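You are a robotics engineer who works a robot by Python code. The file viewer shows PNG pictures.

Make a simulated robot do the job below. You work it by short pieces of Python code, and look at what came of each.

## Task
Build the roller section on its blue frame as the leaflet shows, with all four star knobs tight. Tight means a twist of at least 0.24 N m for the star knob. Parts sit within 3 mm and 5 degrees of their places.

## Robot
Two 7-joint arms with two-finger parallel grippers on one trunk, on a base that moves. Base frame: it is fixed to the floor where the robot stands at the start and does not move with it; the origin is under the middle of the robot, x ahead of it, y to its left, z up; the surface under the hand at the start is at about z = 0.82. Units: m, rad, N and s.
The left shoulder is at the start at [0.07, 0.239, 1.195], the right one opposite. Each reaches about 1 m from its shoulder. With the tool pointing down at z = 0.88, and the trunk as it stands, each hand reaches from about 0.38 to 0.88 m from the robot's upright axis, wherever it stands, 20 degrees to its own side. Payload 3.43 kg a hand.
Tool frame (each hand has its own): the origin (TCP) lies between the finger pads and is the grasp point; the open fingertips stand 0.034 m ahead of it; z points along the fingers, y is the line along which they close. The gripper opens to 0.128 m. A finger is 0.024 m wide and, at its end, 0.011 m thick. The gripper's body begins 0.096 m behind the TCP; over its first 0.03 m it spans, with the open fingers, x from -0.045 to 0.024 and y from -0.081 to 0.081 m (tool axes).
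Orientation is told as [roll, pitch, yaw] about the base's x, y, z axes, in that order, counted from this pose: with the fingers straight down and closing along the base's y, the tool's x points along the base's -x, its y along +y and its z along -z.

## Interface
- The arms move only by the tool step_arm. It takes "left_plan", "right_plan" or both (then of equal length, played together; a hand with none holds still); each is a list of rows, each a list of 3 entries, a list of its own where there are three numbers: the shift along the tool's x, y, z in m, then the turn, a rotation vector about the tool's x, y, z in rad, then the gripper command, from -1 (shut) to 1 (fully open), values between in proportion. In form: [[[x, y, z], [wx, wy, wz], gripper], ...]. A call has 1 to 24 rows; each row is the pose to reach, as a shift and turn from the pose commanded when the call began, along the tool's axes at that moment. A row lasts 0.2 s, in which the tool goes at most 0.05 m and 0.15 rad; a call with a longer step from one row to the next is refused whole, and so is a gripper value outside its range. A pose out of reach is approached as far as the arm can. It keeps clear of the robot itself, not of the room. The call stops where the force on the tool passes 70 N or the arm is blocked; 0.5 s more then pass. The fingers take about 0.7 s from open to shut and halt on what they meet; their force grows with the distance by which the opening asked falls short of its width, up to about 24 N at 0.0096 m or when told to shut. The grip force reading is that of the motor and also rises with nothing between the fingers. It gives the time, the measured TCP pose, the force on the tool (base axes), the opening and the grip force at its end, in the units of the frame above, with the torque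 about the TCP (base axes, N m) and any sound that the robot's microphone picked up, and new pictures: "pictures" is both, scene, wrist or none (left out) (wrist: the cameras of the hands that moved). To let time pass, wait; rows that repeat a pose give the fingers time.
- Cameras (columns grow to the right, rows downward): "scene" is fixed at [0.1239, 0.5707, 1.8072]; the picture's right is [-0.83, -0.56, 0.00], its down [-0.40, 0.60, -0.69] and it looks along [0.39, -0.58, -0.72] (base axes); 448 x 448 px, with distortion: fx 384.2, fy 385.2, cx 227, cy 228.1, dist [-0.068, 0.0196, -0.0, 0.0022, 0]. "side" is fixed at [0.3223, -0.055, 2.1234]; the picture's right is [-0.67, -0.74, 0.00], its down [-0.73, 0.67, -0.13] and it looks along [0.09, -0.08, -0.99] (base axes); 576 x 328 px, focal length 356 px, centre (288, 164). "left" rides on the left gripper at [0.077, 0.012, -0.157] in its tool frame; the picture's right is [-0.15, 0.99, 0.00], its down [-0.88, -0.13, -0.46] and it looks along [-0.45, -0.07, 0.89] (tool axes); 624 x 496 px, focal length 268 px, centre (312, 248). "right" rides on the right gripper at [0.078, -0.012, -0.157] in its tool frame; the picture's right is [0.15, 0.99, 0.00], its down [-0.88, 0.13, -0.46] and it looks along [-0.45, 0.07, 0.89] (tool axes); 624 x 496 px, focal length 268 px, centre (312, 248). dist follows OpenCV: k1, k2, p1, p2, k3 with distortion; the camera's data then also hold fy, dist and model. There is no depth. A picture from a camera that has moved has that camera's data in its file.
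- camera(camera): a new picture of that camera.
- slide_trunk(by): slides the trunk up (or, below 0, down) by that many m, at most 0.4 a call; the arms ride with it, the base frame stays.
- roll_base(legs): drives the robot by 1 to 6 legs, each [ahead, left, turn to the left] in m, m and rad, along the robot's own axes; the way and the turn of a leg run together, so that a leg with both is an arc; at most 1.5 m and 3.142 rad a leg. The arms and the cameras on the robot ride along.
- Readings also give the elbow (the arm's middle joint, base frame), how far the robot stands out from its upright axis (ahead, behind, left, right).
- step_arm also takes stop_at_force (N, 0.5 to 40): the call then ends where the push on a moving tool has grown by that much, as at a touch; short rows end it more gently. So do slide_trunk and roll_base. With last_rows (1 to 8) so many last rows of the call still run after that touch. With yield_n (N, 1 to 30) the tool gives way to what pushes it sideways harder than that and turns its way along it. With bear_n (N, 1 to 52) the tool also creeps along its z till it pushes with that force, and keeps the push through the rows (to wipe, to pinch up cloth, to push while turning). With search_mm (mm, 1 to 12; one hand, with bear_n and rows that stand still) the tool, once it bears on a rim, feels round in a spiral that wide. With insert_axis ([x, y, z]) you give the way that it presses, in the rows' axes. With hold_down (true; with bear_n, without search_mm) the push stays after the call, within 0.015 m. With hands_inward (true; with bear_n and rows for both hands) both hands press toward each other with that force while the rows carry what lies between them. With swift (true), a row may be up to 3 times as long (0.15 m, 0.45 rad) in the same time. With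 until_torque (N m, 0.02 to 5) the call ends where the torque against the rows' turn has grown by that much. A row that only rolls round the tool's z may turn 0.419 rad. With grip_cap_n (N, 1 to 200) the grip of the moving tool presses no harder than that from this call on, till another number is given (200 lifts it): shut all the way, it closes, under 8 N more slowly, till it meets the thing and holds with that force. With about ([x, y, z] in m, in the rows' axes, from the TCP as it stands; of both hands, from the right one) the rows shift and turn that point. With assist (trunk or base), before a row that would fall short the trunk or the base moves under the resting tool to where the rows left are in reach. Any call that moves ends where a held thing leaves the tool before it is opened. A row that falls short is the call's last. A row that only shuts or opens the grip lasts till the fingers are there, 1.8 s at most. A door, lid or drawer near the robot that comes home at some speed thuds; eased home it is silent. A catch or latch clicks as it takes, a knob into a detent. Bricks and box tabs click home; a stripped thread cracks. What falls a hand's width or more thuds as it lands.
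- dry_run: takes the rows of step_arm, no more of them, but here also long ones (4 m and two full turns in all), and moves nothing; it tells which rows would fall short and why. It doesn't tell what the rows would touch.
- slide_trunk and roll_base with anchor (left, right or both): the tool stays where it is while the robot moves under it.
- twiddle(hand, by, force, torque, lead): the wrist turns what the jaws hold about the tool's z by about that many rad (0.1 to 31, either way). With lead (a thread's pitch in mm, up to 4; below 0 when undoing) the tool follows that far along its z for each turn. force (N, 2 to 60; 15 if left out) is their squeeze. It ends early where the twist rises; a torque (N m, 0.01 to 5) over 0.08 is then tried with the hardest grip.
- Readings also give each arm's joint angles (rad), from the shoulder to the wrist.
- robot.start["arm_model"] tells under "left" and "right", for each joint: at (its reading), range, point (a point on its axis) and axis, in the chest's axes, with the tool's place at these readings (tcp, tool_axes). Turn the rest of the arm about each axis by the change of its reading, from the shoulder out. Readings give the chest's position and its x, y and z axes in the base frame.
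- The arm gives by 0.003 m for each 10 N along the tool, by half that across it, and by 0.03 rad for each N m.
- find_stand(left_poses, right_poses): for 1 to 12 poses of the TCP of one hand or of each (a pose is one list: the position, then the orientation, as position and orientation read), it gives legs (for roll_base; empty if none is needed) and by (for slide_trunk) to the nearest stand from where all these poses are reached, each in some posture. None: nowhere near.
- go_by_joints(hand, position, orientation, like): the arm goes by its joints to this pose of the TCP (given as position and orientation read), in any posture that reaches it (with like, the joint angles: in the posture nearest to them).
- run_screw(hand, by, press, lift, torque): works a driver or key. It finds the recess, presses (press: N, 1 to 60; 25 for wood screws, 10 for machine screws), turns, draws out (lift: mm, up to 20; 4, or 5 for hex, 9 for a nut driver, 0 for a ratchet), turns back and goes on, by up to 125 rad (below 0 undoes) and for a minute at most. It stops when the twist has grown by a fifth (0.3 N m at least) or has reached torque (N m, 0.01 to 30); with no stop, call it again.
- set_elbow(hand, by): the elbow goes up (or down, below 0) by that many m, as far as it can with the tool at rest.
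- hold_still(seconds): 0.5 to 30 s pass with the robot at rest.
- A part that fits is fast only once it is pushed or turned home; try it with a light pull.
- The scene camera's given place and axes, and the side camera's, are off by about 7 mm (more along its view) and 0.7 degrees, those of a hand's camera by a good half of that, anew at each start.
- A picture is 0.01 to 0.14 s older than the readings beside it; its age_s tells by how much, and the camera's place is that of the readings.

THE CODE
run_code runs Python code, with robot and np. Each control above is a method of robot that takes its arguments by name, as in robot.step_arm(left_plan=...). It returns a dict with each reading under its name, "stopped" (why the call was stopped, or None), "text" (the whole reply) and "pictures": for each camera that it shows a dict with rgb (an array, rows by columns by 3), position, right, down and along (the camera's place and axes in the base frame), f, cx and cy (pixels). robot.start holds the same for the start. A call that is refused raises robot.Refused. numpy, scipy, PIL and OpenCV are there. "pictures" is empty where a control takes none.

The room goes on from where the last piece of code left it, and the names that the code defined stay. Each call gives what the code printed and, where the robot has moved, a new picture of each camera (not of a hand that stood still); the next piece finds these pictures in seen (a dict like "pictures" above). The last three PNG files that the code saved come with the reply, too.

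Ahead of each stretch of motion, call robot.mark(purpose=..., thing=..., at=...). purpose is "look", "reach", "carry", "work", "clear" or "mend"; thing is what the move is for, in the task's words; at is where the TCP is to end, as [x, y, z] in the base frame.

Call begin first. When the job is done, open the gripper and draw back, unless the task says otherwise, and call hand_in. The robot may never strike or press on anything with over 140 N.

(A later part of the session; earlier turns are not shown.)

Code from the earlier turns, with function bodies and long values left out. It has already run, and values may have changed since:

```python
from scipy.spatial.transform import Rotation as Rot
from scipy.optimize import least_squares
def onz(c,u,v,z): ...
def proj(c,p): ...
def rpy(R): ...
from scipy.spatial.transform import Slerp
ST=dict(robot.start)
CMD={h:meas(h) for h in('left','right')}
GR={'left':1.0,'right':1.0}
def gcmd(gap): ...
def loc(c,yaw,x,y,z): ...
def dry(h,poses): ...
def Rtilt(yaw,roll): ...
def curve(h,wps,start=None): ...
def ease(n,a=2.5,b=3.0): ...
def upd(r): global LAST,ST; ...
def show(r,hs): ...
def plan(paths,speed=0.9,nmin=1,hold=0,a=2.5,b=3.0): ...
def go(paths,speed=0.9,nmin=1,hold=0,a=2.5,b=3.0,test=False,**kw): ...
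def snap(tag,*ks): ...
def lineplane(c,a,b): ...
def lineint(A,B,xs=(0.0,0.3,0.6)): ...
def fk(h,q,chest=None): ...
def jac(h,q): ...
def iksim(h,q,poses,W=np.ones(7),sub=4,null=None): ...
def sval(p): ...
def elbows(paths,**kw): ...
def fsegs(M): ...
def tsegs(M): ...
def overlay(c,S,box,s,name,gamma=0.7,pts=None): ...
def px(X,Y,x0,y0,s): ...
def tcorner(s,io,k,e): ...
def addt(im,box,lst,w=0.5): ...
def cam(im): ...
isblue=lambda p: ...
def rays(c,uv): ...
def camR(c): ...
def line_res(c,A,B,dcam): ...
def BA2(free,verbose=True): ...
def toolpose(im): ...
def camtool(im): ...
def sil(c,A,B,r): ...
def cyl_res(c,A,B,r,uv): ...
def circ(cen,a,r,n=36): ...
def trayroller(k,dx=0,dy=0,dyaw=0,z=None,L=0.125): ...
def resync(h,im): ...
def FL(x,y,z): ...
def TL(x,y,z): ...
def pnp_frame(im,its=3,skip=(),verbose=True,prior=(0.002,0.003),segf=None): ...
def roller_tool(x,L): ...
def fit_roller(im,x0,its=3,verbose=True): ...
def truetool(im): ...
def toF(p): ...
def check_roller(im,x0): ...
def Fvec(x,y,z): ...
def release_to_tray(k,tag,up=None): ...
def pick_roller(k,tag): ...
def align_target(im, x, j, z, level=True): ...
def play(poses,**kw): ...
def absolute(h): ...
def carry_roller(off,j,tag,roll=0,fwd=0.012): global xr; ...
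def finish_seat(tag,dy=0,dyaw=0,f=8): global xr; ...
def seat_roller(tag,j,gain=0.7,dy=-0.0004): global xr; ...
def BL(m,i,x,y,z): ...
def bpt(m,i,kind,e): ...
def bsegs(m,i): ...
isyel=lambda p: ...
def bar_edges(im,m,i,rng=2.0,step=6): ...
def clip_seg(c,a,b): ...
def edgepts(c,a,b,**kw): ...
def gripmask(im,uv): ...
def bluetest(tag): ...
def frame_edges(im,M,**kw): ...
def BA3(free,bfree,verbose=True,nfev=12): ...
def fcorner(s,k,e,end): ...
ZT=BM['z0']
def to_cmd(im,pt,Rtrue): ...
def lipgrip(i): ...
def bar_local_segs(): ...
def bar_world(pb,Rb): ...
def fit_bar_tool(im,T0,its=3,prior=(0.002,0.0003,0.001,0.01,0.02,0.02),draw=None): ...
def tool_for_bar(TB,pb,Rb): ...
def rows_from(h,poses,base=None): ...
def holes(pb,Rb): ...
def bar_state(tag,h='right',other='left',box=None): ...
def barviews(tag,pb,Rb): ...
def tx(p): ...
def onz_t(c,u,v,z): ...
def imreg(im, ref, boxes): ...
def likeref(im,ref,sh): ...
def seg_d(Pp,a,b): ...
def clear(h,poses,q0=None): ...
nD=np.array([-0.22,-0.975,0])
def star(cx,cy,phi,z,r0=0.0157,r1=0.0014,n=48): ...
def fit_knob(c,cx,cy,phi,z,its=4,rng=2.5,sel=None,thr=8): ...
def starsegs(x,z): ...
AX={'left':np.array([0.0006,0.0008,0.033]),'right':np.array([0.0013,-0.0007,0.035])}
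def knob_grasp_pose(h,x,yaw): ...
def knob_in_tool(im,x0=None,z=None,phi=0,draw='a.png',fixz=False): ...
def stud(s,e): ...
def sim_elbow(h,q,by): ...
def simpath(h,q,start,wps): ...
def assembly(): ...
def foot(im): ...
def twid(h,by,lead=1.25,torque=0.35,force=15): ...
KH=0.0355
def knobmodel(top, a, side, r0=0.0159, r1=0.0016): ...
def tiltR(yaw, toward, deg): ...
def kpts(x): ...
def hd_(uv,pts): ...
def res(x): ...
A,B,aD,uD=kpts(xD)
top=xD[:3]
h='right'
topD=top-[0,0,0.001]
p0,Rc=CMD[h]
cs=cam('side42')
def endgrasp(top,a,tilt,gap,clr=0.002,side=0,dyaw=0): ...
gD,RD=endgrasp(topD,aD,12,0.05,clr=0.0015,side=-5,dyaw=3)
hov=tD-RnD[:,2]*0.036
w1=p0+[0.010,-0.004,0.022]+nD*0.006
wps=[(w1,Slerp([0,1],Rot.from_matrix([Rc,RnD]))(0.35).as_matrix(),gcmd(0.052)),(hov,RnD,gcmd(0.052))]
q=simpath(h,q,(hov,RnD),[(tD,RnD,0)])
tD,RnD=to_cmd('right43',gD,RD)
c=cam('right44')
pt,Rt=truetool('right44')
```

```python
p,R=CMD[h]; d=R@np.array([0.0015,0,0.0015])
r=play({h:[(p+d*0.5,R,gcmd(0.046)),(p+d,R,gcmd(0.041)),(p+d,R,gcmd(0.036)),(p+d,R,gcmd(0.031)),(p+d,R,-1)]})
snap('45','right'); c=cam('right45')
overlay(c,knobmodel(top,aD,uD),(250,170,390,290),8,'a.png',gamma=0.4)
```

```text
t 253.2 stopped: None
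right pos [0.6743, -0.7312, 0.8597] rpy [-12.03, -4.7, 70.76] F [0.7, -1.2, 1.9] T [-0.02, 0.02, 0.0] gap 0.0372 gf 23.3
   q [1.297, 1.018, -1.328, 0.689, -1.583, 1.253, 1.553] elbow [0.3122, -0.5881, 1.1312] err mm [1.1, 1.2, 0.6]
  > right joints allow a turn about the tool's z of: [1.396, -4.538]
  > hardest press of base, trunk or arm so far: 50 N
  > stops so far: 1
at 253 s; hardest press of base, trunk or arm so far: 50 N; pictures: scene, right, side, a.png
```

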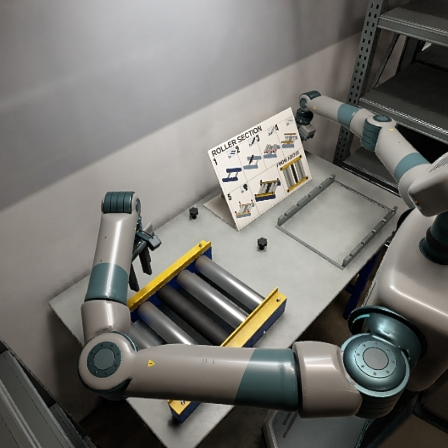

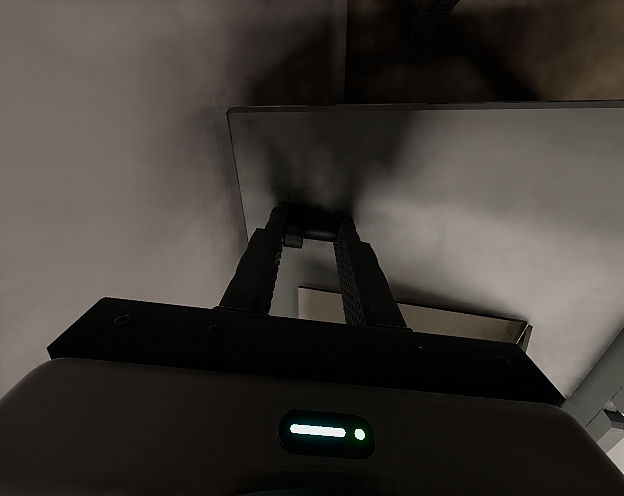

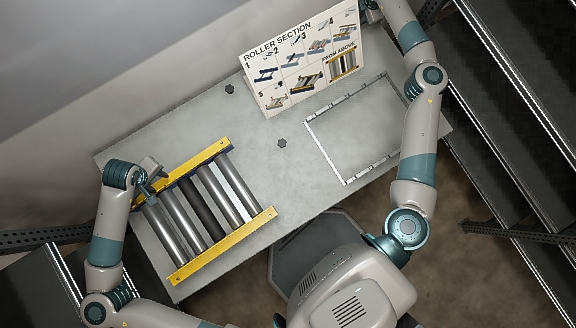

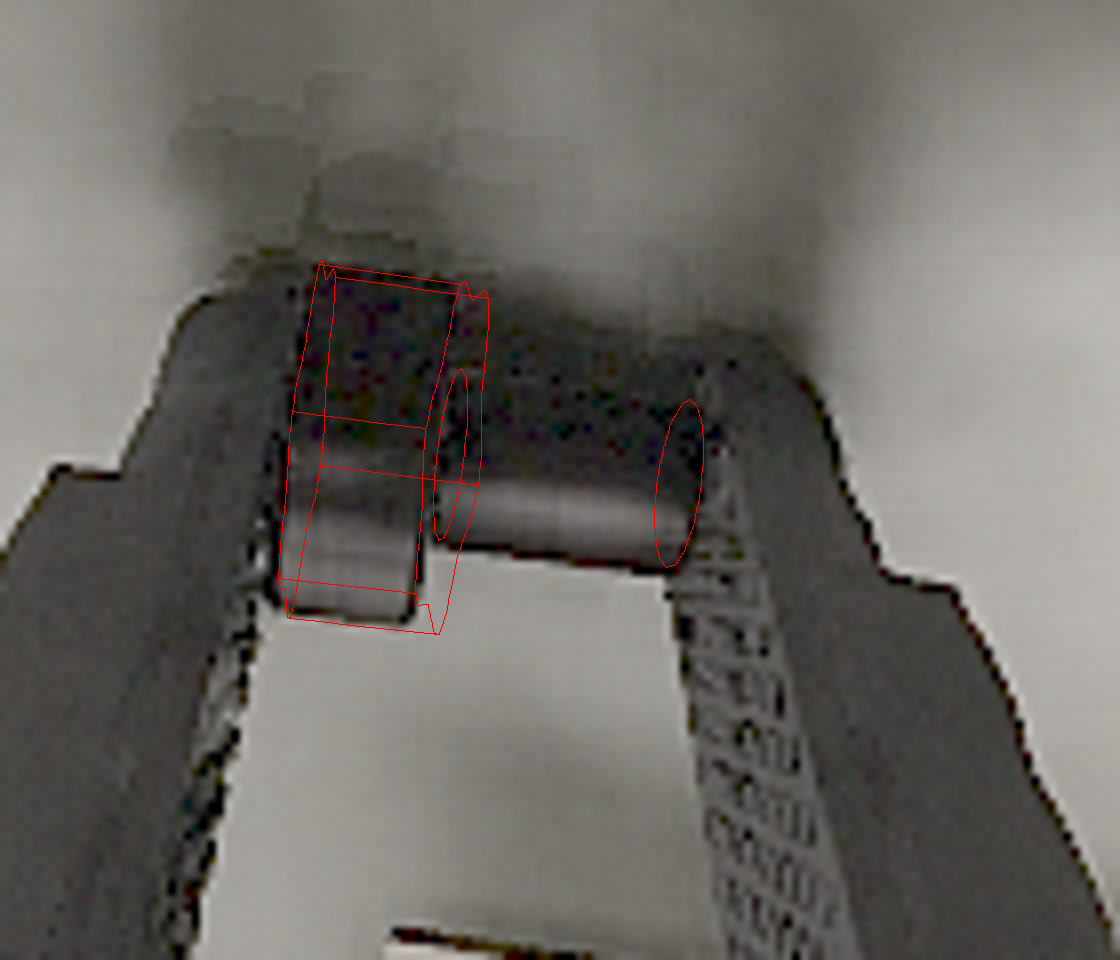

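```python
def TS(t,s,z=0): return np.array([0.983*t+0.182*s,-0.182*t+0.983*s,z])
Rz=lambda d:Rot.from_euler('z',d,degrees=True).as_matrix()
resync(h,'right45'); p0,Rc=CMD[h]
pt,Rt=truetool('right45'); kmid=topD+aD*KH/2; kin=(kmid-pt)@Rt; ain=aD@Rt
print(np.round(kin,4),np.round(ain,3),tx(p0),sval(p0))
P=TS(0.43,-0.40,kmid[2]); Rl=Rz(75)@Rc; pl=P-Rl@kin; pl[2]=p0[2]
wps=[(p0-Rc[:,2]*0.04,Rc,-1),(TS(0.68,-0.605,p0[2]+0.075),Rc,-1),(TS(0.56,-0.55,p0[2]+0.08),Rz(15)@Rc,-1),(pl+TS(0.012,-0.02,0.05),Rz(68)@Rc,-1),(pl+[0,0,0.012],Rl,-1)]
q=simpath(h,ST['right_joint angles'],CMD[h],wps)
go({h:wps},speed=0.8,test=True)
# later poses
Hh=232
for lean,nm in((36,'grasp'),(-35,'stand')):
    R=tiltR(Hh-360,Hh-180,lean); pp=P+[0,0,0.015]-R@AX[h]
    q=simpath(h,q,fk(h,q)[:2],[(pp,R,0)])
```

```text
[ 0.0022 -0.0002  0.0301] [-0.04   0.992  0.117] 0.7956955985882799 -0.5951274822787482
fore,barrel,hand,wall min mm [47. 25. 24. 22.] end [282. 265. 176. 326.] elbow s [-0.651 -0.515] q [ 1.18  1.71 -1.51  2.24 -1.56  1.13  1.1 ] elbow [ 0.045 -0.669  1.205]
19 rows every row is in reach
fore,barrel,hand,wall min mm [199. 178. 117. 264.] end [202. 180. 131. 301.] elbow s [-0.65  -0.566] q [ 1.26  1.16 -1.58  2.2  -1.75  2.01  0.17] elbow [ 0.258 -0.624  1.133]
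fore,barrel,hand,wall min mm [202. 180. 131. 300.] end [320. 309. 160. 401.] elbow s [-0.652 -0.563] q [ 1.22  1.91 -1.74  2.18 -1.21  0.65 -0.97] elbow [-0.038 -0.655  1.226]
at 253 s; hardest press of base, trunk or arm so far: 50 N; pictures: scene, side
```

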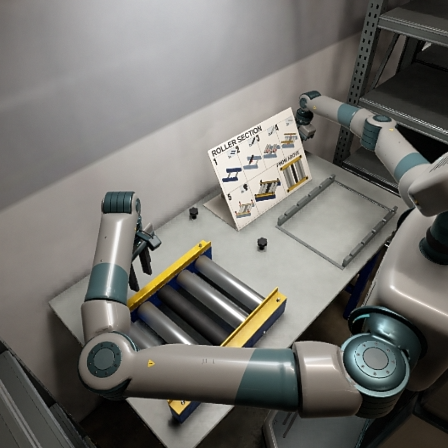

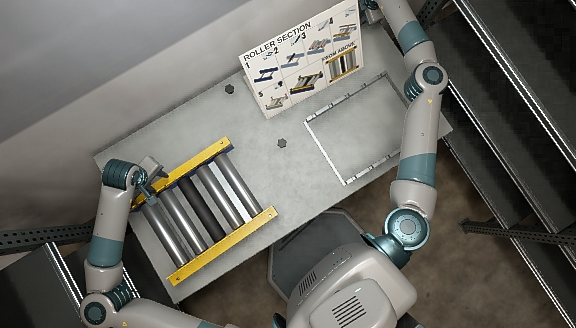

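```python
Hh=255; dl=Hh-156.7
Rl=Rz(dl)@Rc; pl=P-Rl@kin; pl[2]=p0[2]
wps=[(p0-Rc[:,2]*0.04,Rc,-1),(TS(0.68,-0.605,p0[2]+0.075),Rc,-1),(TS(0.56,-0.55,p0[2]+0.08),Rz(20)@Rc,-1),(pl+TS(0.015,-0.025,0.055),Rz(dl-15)@Rc,-1),(pl+[0,0,0.010],Rl,-1)]
q=simpath(h,ST['right_joint angles'],CMD[h],wps)
for lean,nm in((28,'grasp'),(-43,'stand')):
    R=tiltR(Hh-360,Hh-180,lean); pp=P+[0,0,0.015]-R@AX[h]
    q=simpath(h,q,fk(h,q)[:2],[(pp,R,0)])
robot.mark(purpose='mend',thing='star knob that tipped over',at=[float(v) for v in pl])
r=go({h:wps},speed=0.8)
snap('46','right'); c=cam('right46')
pt,Rt=truetool('right46'); m_=pt+Rt@kin; a_=Rt@ain
overlay(c,knobmodel(m_-a_*KH/2,a_,np.cross(a_,[0,0,1.])),(250,170,390,290),8,'a.png',gamma=0.6)
print(m_,a_)
```

```text
fore,barrel,hand,wall min mm [47. 25. 24. 22.] end [261. 244. 160. 312.] elbow s [-0.651 -0.515] q [ 1.18  1.66 -1.49  2.18 -1.51  1.22  0.68] elbow [ 0.066 -0.67   1.197]
fore,barrel,hand,wall min mm [240. 220. 145. 288.] end [266. 246. 157. 360.] elbow s [-0.646 -0.589] q [ 1.23  1.27 -1.55  2.4  -1.95  1.92 -0.17] elbow [ 0.218 -0.64   1.14 ]
fore,barrel,hand,wall min mm [264. 246. 157. 360.] end [264. 259. 157. 374.] elbow s [-0.652 -0.589] q [ 1.23  1.79 -1.75  1.93 -0.8   0.93 -1.65] elbow [ 0.008 -0.665  1.209]
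t 258.8 stopped: None
right pos [0.3499, -0.4798, 0.8693] rpy [-11.92, -5.27, 168.79] F [-0.1, 0.1, -0.5] T [0.01, 0.02, 0.0] gap 0.0372 gf 23.6
   q [1.1, 1.669, -1.384, 2.19, -1.478, 1.246, 0.681] elbow [0.0621, -0.6667, 1.19] err mm [1.0, -1.9, -1.4]
  > right joints allow a turn about the tool's z of: [2.269, -3.665]
  > hardest press of base, trunk or arm so far: 50 N
  > stops so far: 1
[ 0.34952318 -0.47293422  0.8404531 ] [-0.25122127 -0.91536386 -0.3146377 ]
at 259 s; hardest press of base, trunk or arm so far: 50 N; pictures: scene, right, side, a.png
```

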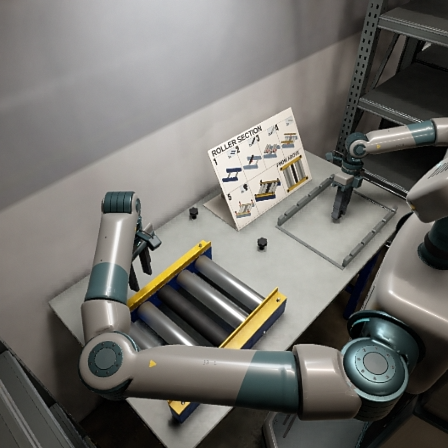

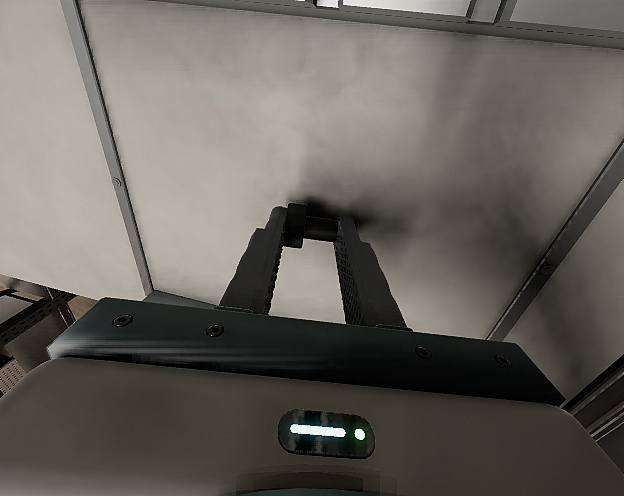

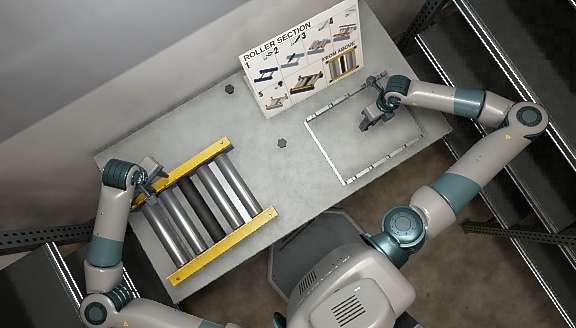

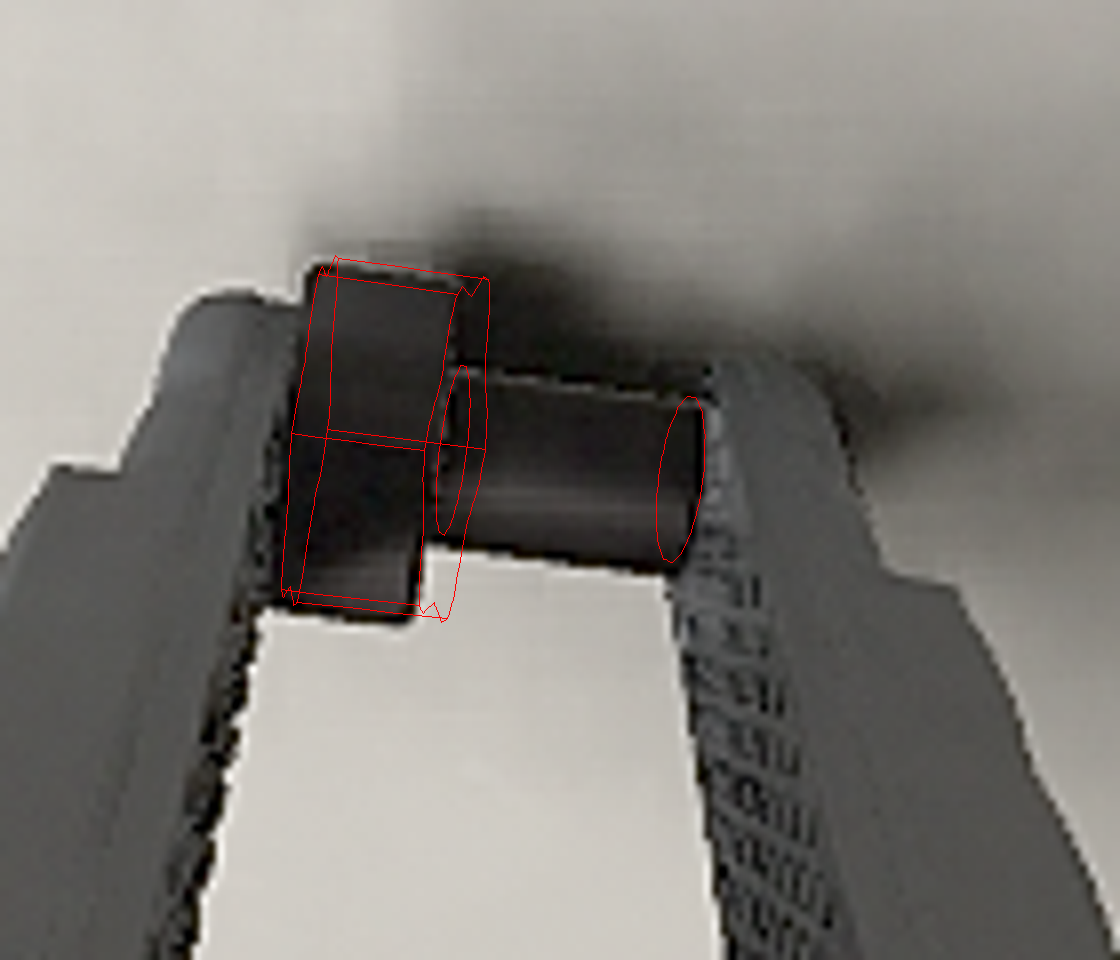

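```python
resync(h,'right46'); p,R=CMD[h]
r=go({h:[(p-[0,0,0.012],R,-1)]},speed=0.08,stop_at_force=2.5)
```

```text
t 260.6 stopped: stopped in row 6 (right hand): the force on the tool changed by as much as was asked; the commanded pose now lies on the row's line, as far along as the tool got
right pos [0.3483, -0.4779, 0.8601] rpy [-11.92, -5.27, 168.79] F [-1.1, 1.6, 0.0] T [-0.01, 0.05, -0.01] gap 0.0372 gf 23.7
   q [1.084, 1.663, -1.395, 2.189, -1.494, 1.225, 0.682] elbow [0.0647, -0.6696, 1.1914] err mm [0.0, 0.0, 0.0]
  > right joints allow a turn about the tool's z of: [2.269, -3.665]
  > hardest press of base, trunk or arm so far: 50 N
  > stops so far: 1
  > stopped in row 6 (right hand): the force on the tool changed by as much as was asked; the commanded pose now lies on the row's line, as far along as the tool got
at 261 s; hardest press of base, trunk or arm so far: 50 N; pictures: scene, right, side
```

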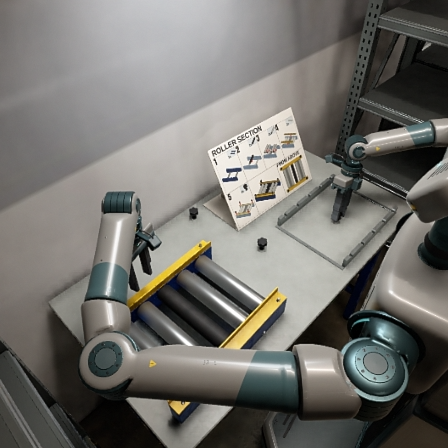

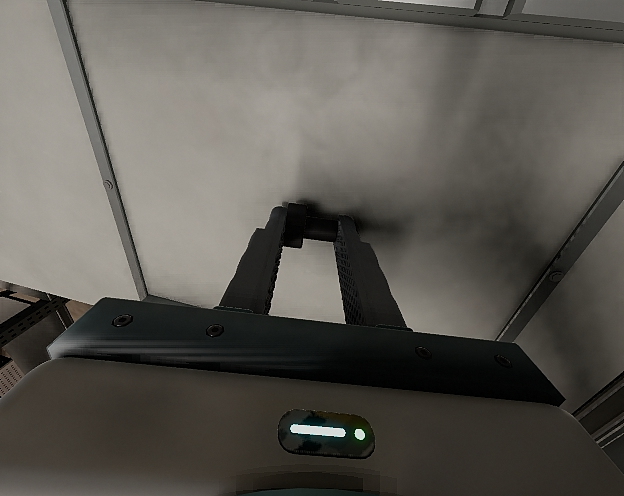

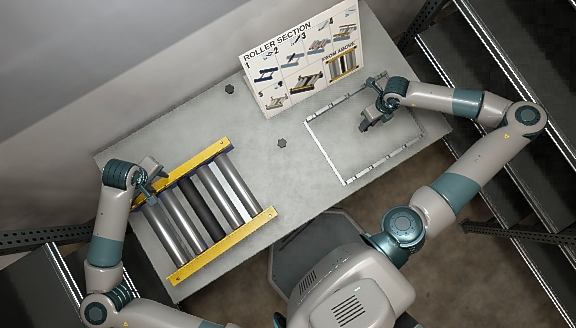

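```python
p,R=CMD[h]
r=play({h:[(p,R,gcmd(0.036)),(p+[0,0,0.0005],R,gcmd(0.042)),(p+[0,0,0.0015],R,gcmd(0.048)),(p+[0,0,0.002],R,gcmd(0.048))]})
snap('47','right'); c=cam('right47')
pt,Rt=truetool('right47'); m_=pt+Rt@kin; m_[2]=kmid[2]; a_=Rt@ain
overlay(c,knobmodel(m_-a_*KH/2,a_,np.cross(a_,[0,0,1.])),(250,170,390,290),8,'a.png',gamma=0.6)
print(m_,a_)
```

```text
t 262.0 stopped: None
right pos [0.3476, -0.4807, 0.8617] rpy [-12.03, -5.39, 168.79] F [0.2, -0.8, 0.2] T [0.0, -0.04, -0.01] gap 0.0482 gf 0.1
   q [1.084, 1.667, -1.393, 2.185, -1.485, 1.227, 0.675] elbow [0.0619, -0.6697, 1.1893] err mm [-0.7, -2.8, -0.4]
  > right joints allow a turn about the tool's z of: [2.269, -3.665]
  > hardest press of base, trunk or arm so far: 50 N
  > stops so far: 1
[ 0.34779242 -0.47392249  0.83119653] [-0.25166203 -0.91469994 -0.31621233]
at 262 s; hardest press of base, trunk or arm so far: 50 N; pictures: scene, right, side, a.png
```

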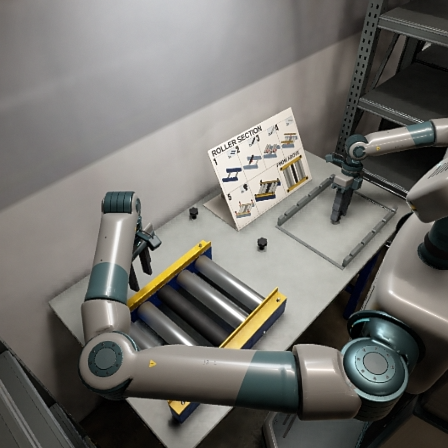

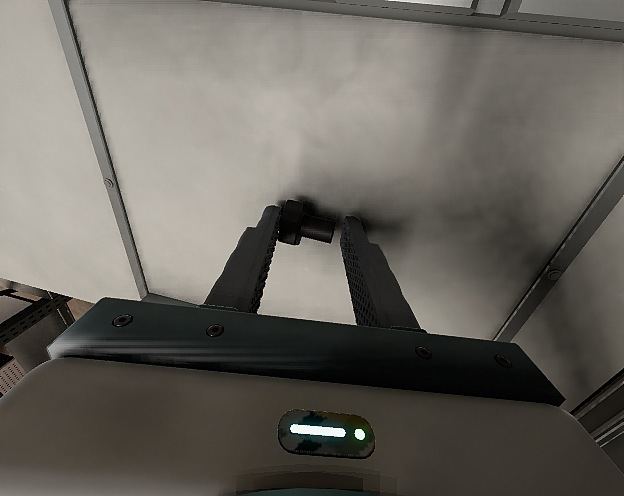

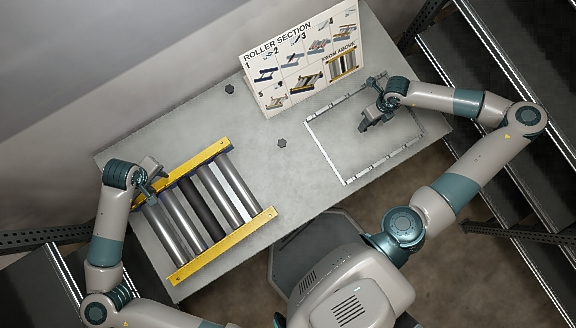

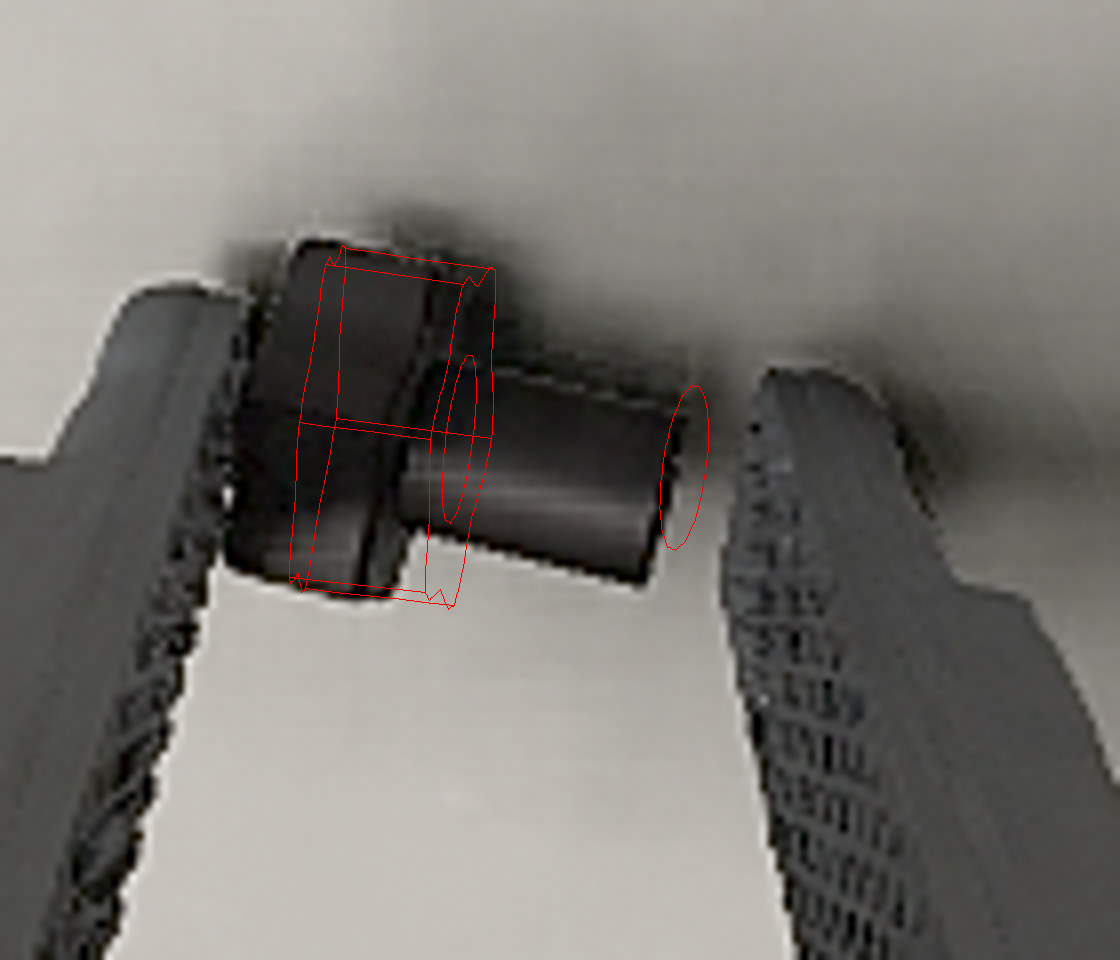

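```python
def fitlying(c,headE,hubE,x0):
    headE=np.array(headE,float);hubE=np.array(hubE,float)
    def res(x):
        A,B,a,u=kpts(x)
        return np.concatenate([hd_(proj(c,A),headE)/0.5,hd_(proj(c,B),hubE)/0.5,[(A[:,2].min()-ZT)/0.0005,x[5]/0.1]])
    s=least_squares(res,x0,x_scale=[1e-3]*3+[.02]*3,loss='soft_l1'); x=s.x; A,B,a,u=kpts(x)
    print(np.round(x[:3],4),np.round(np.degrees(x[3:]),1),np.round(s.fun,1),'hub low',round(B[:,2].min()-ZT,4)); return x
HT=0.0122; KH=0.0362
px=lambda L,box=(250,170),s=8:[(box[0]+u/s-0.5,box[1]+v/s-0.5) for u,v in L]
xD=fitlying(c,px([(300,243),(350,238),(275,330),(232,470),(226,560),(290,585),(350,602),(392,592),(408,545),(440,255),(455,330)]),px([(430,530),(540,560),(640,586),(660,510),(683,415),(600,392),(500,370)]),np.array([*(m_-a_*KH/2),np.radians(255),0.05,0]))
A,B,aD,uD=kpts(xD); top=xD[:3]
overlay(c,knobmodel(top,aD,uD),(250,170,390,290),8,'a.png',gamma=0.6)
```

```text
[ 0.3518 -0.4538  0.833 ] [257.3  -0.7   1.5] [ 0.5  1.1 -1.9  0.6  0.5  0.5  0.8  0.6  0.2  2.2 -1.1  0.2  0.7  1.
 -0.4  0.4  0.7  0.1  0.9  0.3] hub low 0.0084
at 262 s; hardest press of base, trunk or arm so far: 50 N; pictures: a.png
```

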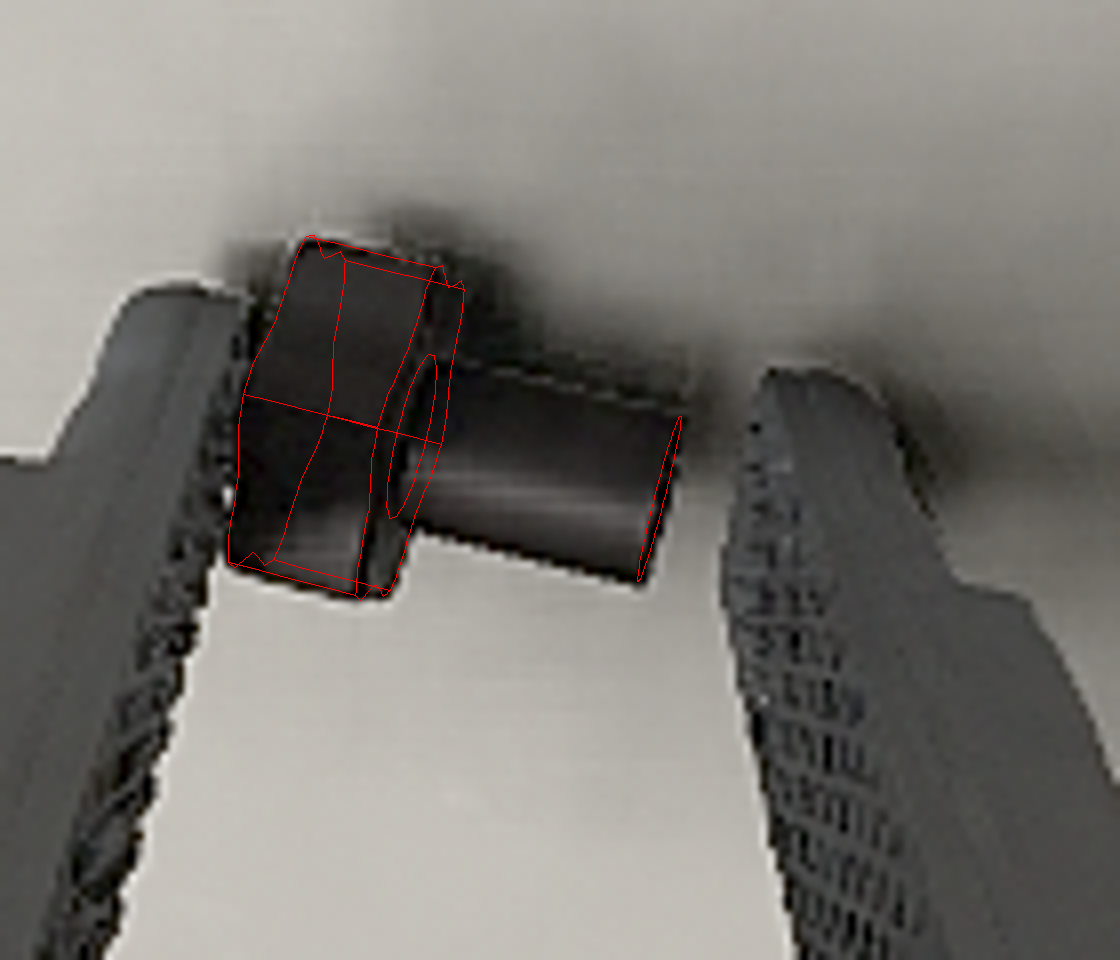

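```python
def sidegrasp(top,a,lean,dep=0.007):
    hd=np.degrees(np.arctan2(a[1],a[0])); R=tiltR(hd,hd-180,lean); hc=top+a*HT/2
    return hc+R[:,2]*dep-R@AX[h],R
g2,R2=sidegrasp(top,aD,32)
resync(h,'right47'); t2,Rn2=to_cmd('right47',g2,R2); p,R=CMD[h]
hov=t2-Rn2[:,2]*0.04
wps=[(p+[0,0,0.034],R,gcmd(0.056)),((p+hov)/2+[0,0,0.032],Slerp([0,1],Rot.from_matrix([R,Rn2]))(0.5).as_matrix(),gcmd(0.056)),(hov,Rn2,gcmd(0.056))]
q=simpath(h,ST['right_joint angles'],CMD[h],wps)
q=simpath(h,q,(hov,Rn2),[(t2,Rn2,0)])
Rs=tiltR(257.3,77.3,-58); ps_=top+[0,0,0.013]-Rs@AX[h]
q=simpath(h,q,(t2,Rn2),[(ps_,Rs,0)])
r=go({h:wps+[(t2,Rn2,gcmd(0.056)),(ps_,Rs,gcmd(0.056))]},test=True)
pl_=plan({h:wps},speed=0.85)[h]
for pp,RR,g in pl_:
    cs=np.array([[x,y,0.035] for x in(-.012,.012) for y in(-0.039,0.039)])@RR.T+pp
    print(round((cs[:,2].min()-ZT)*1000),end=' ')
```

```text
fore,barrel,hand,wall min mm [255. 235. 155. 287.] end [275. 254. 162. 365.] elbow s [-0.647 -0.572] q [ 1.27  1.15 -1.54  2.44 -1.87  2.01 -0.06] elbow [ 0.261 -0.631  1.127]
fore,barrel,hand,wall min mm [257. 237. 158. 365.] end [257. 237. 158. 366.] elbow s [-0.572 -0.565] q [ 1.28  1.2  -1.67  2.41 -1.98  1.96 -0.11] elbow [ 0.247 -0.627  1.123]
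fore,barrel,hand,wall min mm [241. 234. 158. 366.] end [241. 234. 158. 374.] elbow s [-0.653 -0.572] q [ 1.34  1.74 -1.94  1.8  -0.46  1.05 -1.98] elbow [ 0.023 -0.667  1.179]
29 rows every row is in reach
11 36 42 46 49 52 54 55 55 55 53 50 48 44 41 39 39
at 262 s; hardest press of base, trunk or arm so far: 50 N; pictures: scene, side
```

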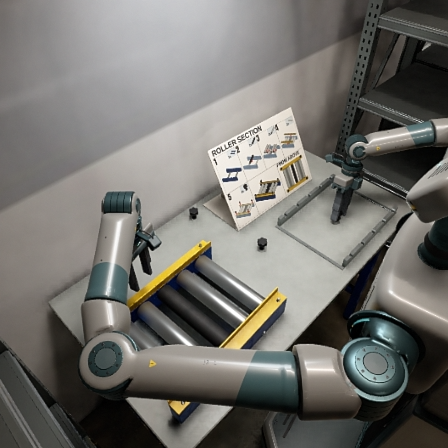

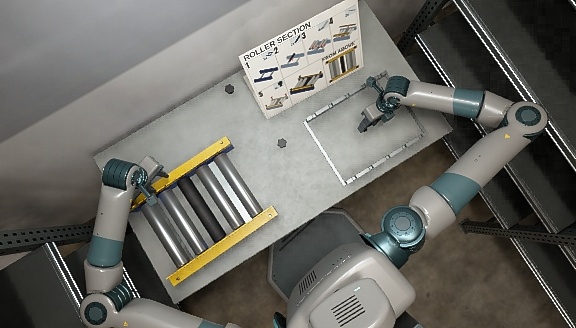

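```python
g2,R2=sidegrasp(top,aD,28)
t2,Rn2=to_cmd('right47',g2,R2)
hov=t2-Rn2[:,2]*0.04
wps=[(p+[0,0,0.012],R,gcmd(0.054)),(p+[0,0,0.040],R,gcmd(0.056)),((p+hov)/2+[0,0,0.036],Slerp([0,1],Rot.from_matrix([R,Rn2]))(0.5).as_matrix(),gcmd(0.056)),(hov,Rn2,gcmd(0.056))]
q=simpath(h,ST['right_joint angles'],CMD[h],wps)
robot.mark(purpose='mend',thing='star knob that tipped over',at=[float(v) for v in g2])
r=go({h:wps},speed=0.85,a=4)
snap('48','right'); c=cam('right48')
overlay(c,knobmodel(top,aD,uD),(250,160,390,280),8,'a.png',gamma=0.6)
```

```text
fore,barrel,hand,wall min mm [255. 238. 155. 289.] end [280. 259. 162. 365.] elbow s [-0.648 -0.58 ] q [ 1.19  1.2  -1.41  2.45 -1.87  2.01 -0.13] elbow [ 0.239 -0.635  1.12 ]
t 266.0 stopped: None
right pos [0.3603, -0.4291, 0.8928] rpy [-0.4, -27.9, -102.44] F [0.3, 0.4, -0.2] T [-0.02, 0.0, 0.01] gap 0.0557 gf 0.1
   q [1.283, 1.204, -1.546, 2.447, -1.874, 1.977, -0.112] elbow [0.2447, -0.6291, 1.1351] err mm [2.4, 0.7, -0.9]
  > right joints allow a turn about the tool's z of: [3.142, -2.793]
  > hardest press of base, trunk or arm so far: 50 N
  > stops so far: 1
at 266 s; hardest press of base, trunk or arm so far: 50 N; pictures: scene, right, side, a.png
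```

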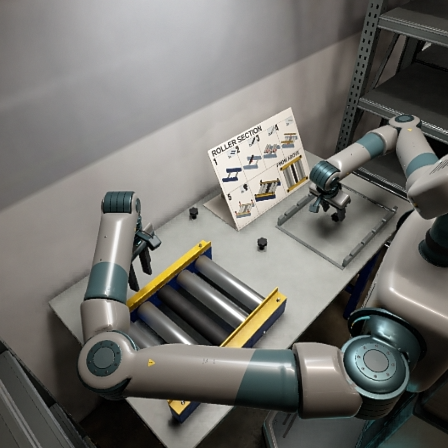

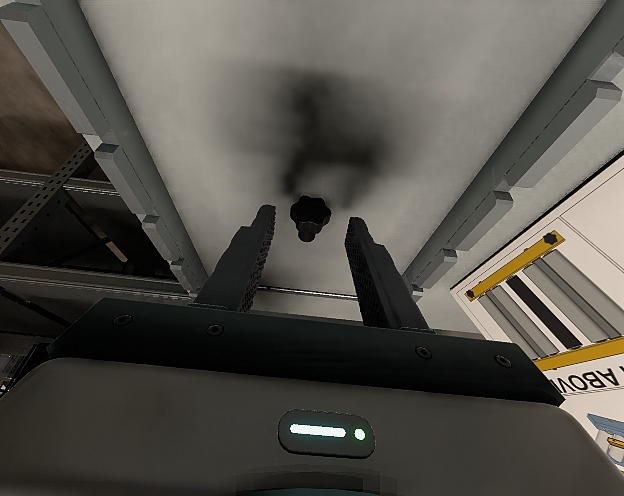

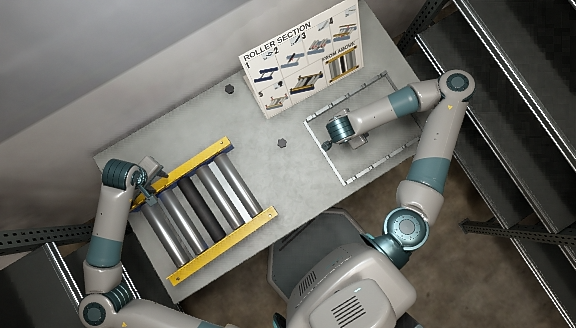

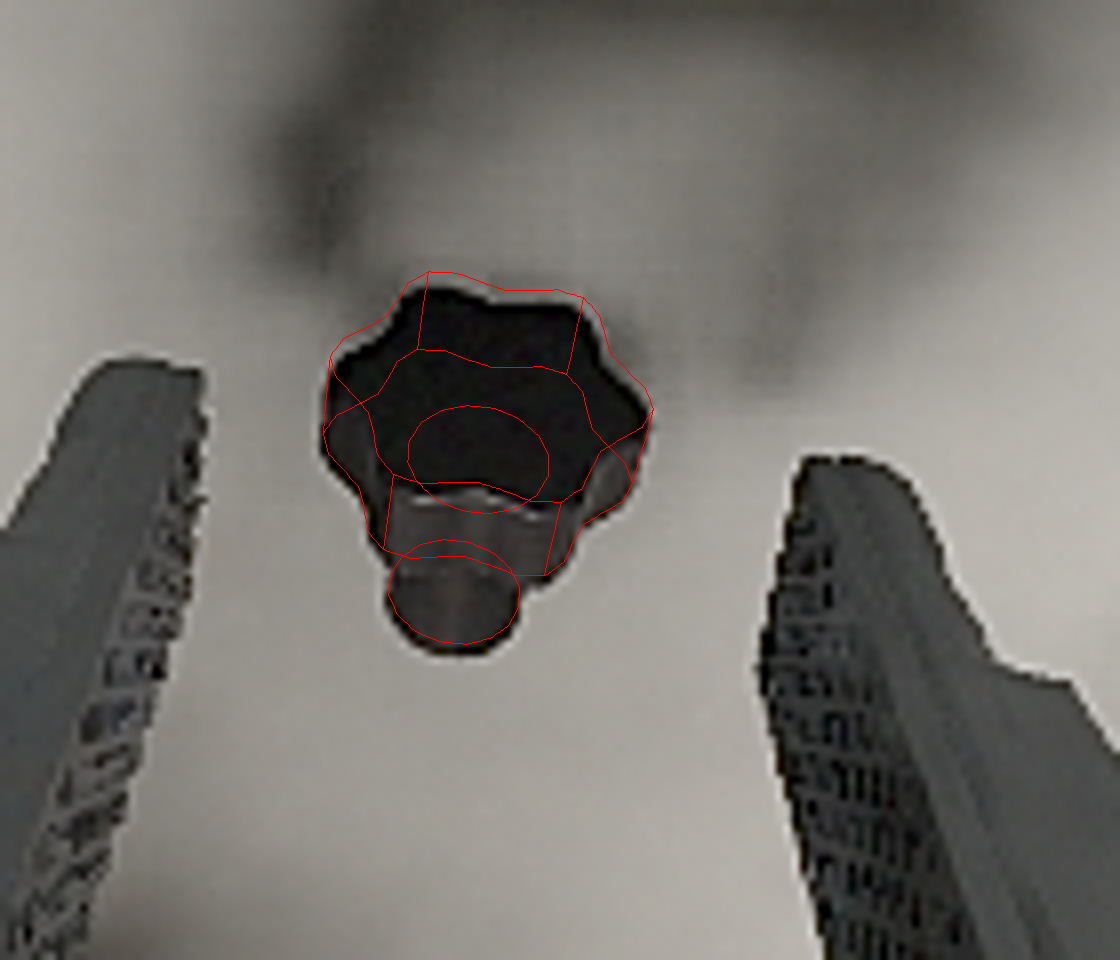

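```python
top=top+aD*0.002
g2,R2=sidegrasp(top,aD,28,dep=0.0085)
resync(h,'right48'); t2,Rn2=to_cmd('right48',g2,R2)
r=go({h:[(t2,Rn2,gcmd(0.05))]},speed=0.2,stop_at_force=4)
snap('49','right'); c=cam('right49')
pt,Rt=truetool('right49'); print('head centre in tool',np.round((top+aD*HT/2-pt)@Rt,4),np.round(aD@Rt,3))
overlay(c,knobmodel(top,aD,uD),(250,170,390,290),8,'a.png',gamma=0.5)
```

```text
t 268.4 stopped: None
right pos [0.3534, -0.4494, 0.8571] rpy [0.23, -27.73, -102.79] F [-0.5, -0.6, -0.1] T [-0.04, 0.0, 0.01] gap 0.0505 gf 0.1
   q [1.192, 1.25, -1.595, 2.41, -2.023, 1.887, -0.164] elbow [0.224, -0.6368, 1.1333] err mm [0.2, 1.4, 0.0]
  > right joints allow a turn about the tool's z of: [3.142, -2.793]
  > hardest press of base, trunk or arm so far: 50 N
  > stops so far: 1
head centre in tool [-0.0002 -0.0012  0.0264] [-0.889  0.001  0.457]
at 268 s; hardest press of base, trunk or arm so far: 50 N; pictures: scene, right, side, a.png
```

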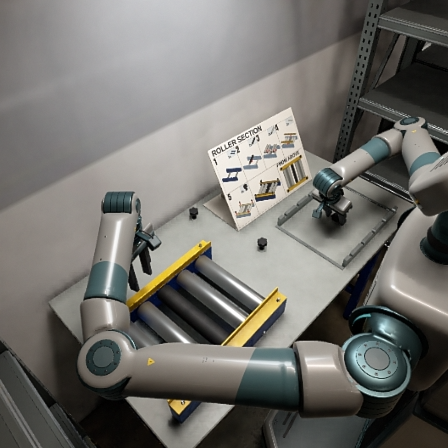

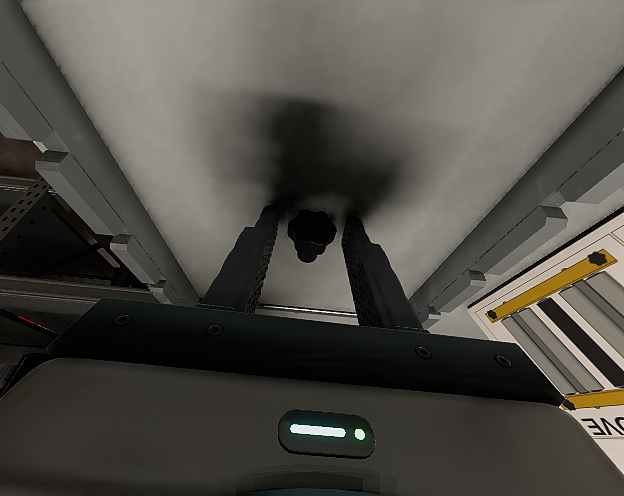

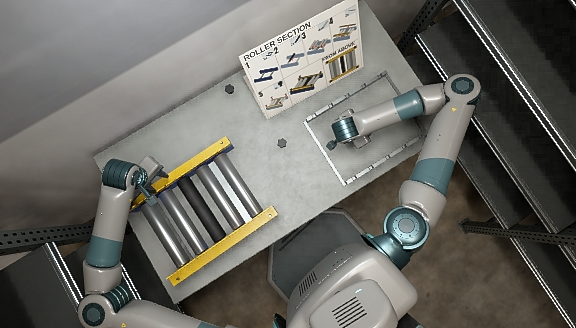

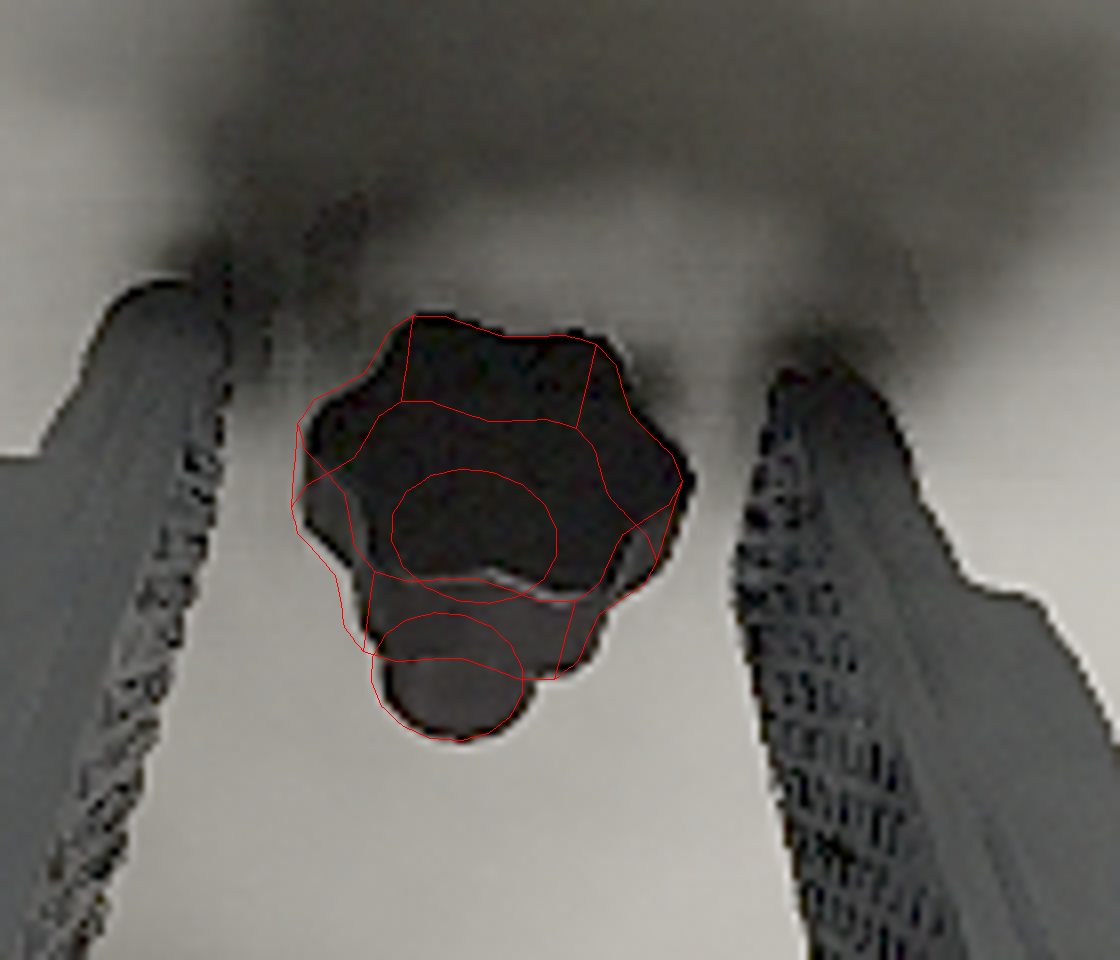

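```python
p,R=CMD[h]
r=play({h:[(p,R,gcmd(0.044)),(p,R,gcmd(0.039)),(p,R,gcmd(0.034)),(p,R,gcmd(0.029)),(p,R,-1)]})
snap('50','right'); c=cam('right50')
overlay(c,knobmodel(top,aD,uD),(250,170,390,290),8,'a.png',gamma=0.45)
```

```text
t 269.9 stopped: None
right pos [0.3562, -0.4505, 0.8568] rpy [-0.11, -27.67, -102.73] F [-0.3, -0.5, -0.5] T [0.01, 0.03, -0.01] gap 0.0348 gf 23.7
   q [1.194, 1.251, -1.592, 2.405, -2.018, 1.885, -0.171] elbow [0.2205, -0.6367, 1.1328] err mm [3.0, 0.3, -0.3]
  > right joints allow a turn about the tool's z of: [3.142, -2.793]
  > hardest press of base, trunk or arm so far: 50 N
  > stops so far: 1
at 270 s; hardest press of base, trunk or arm so far: 50 N; pictures: scene, right, side, a.png
```

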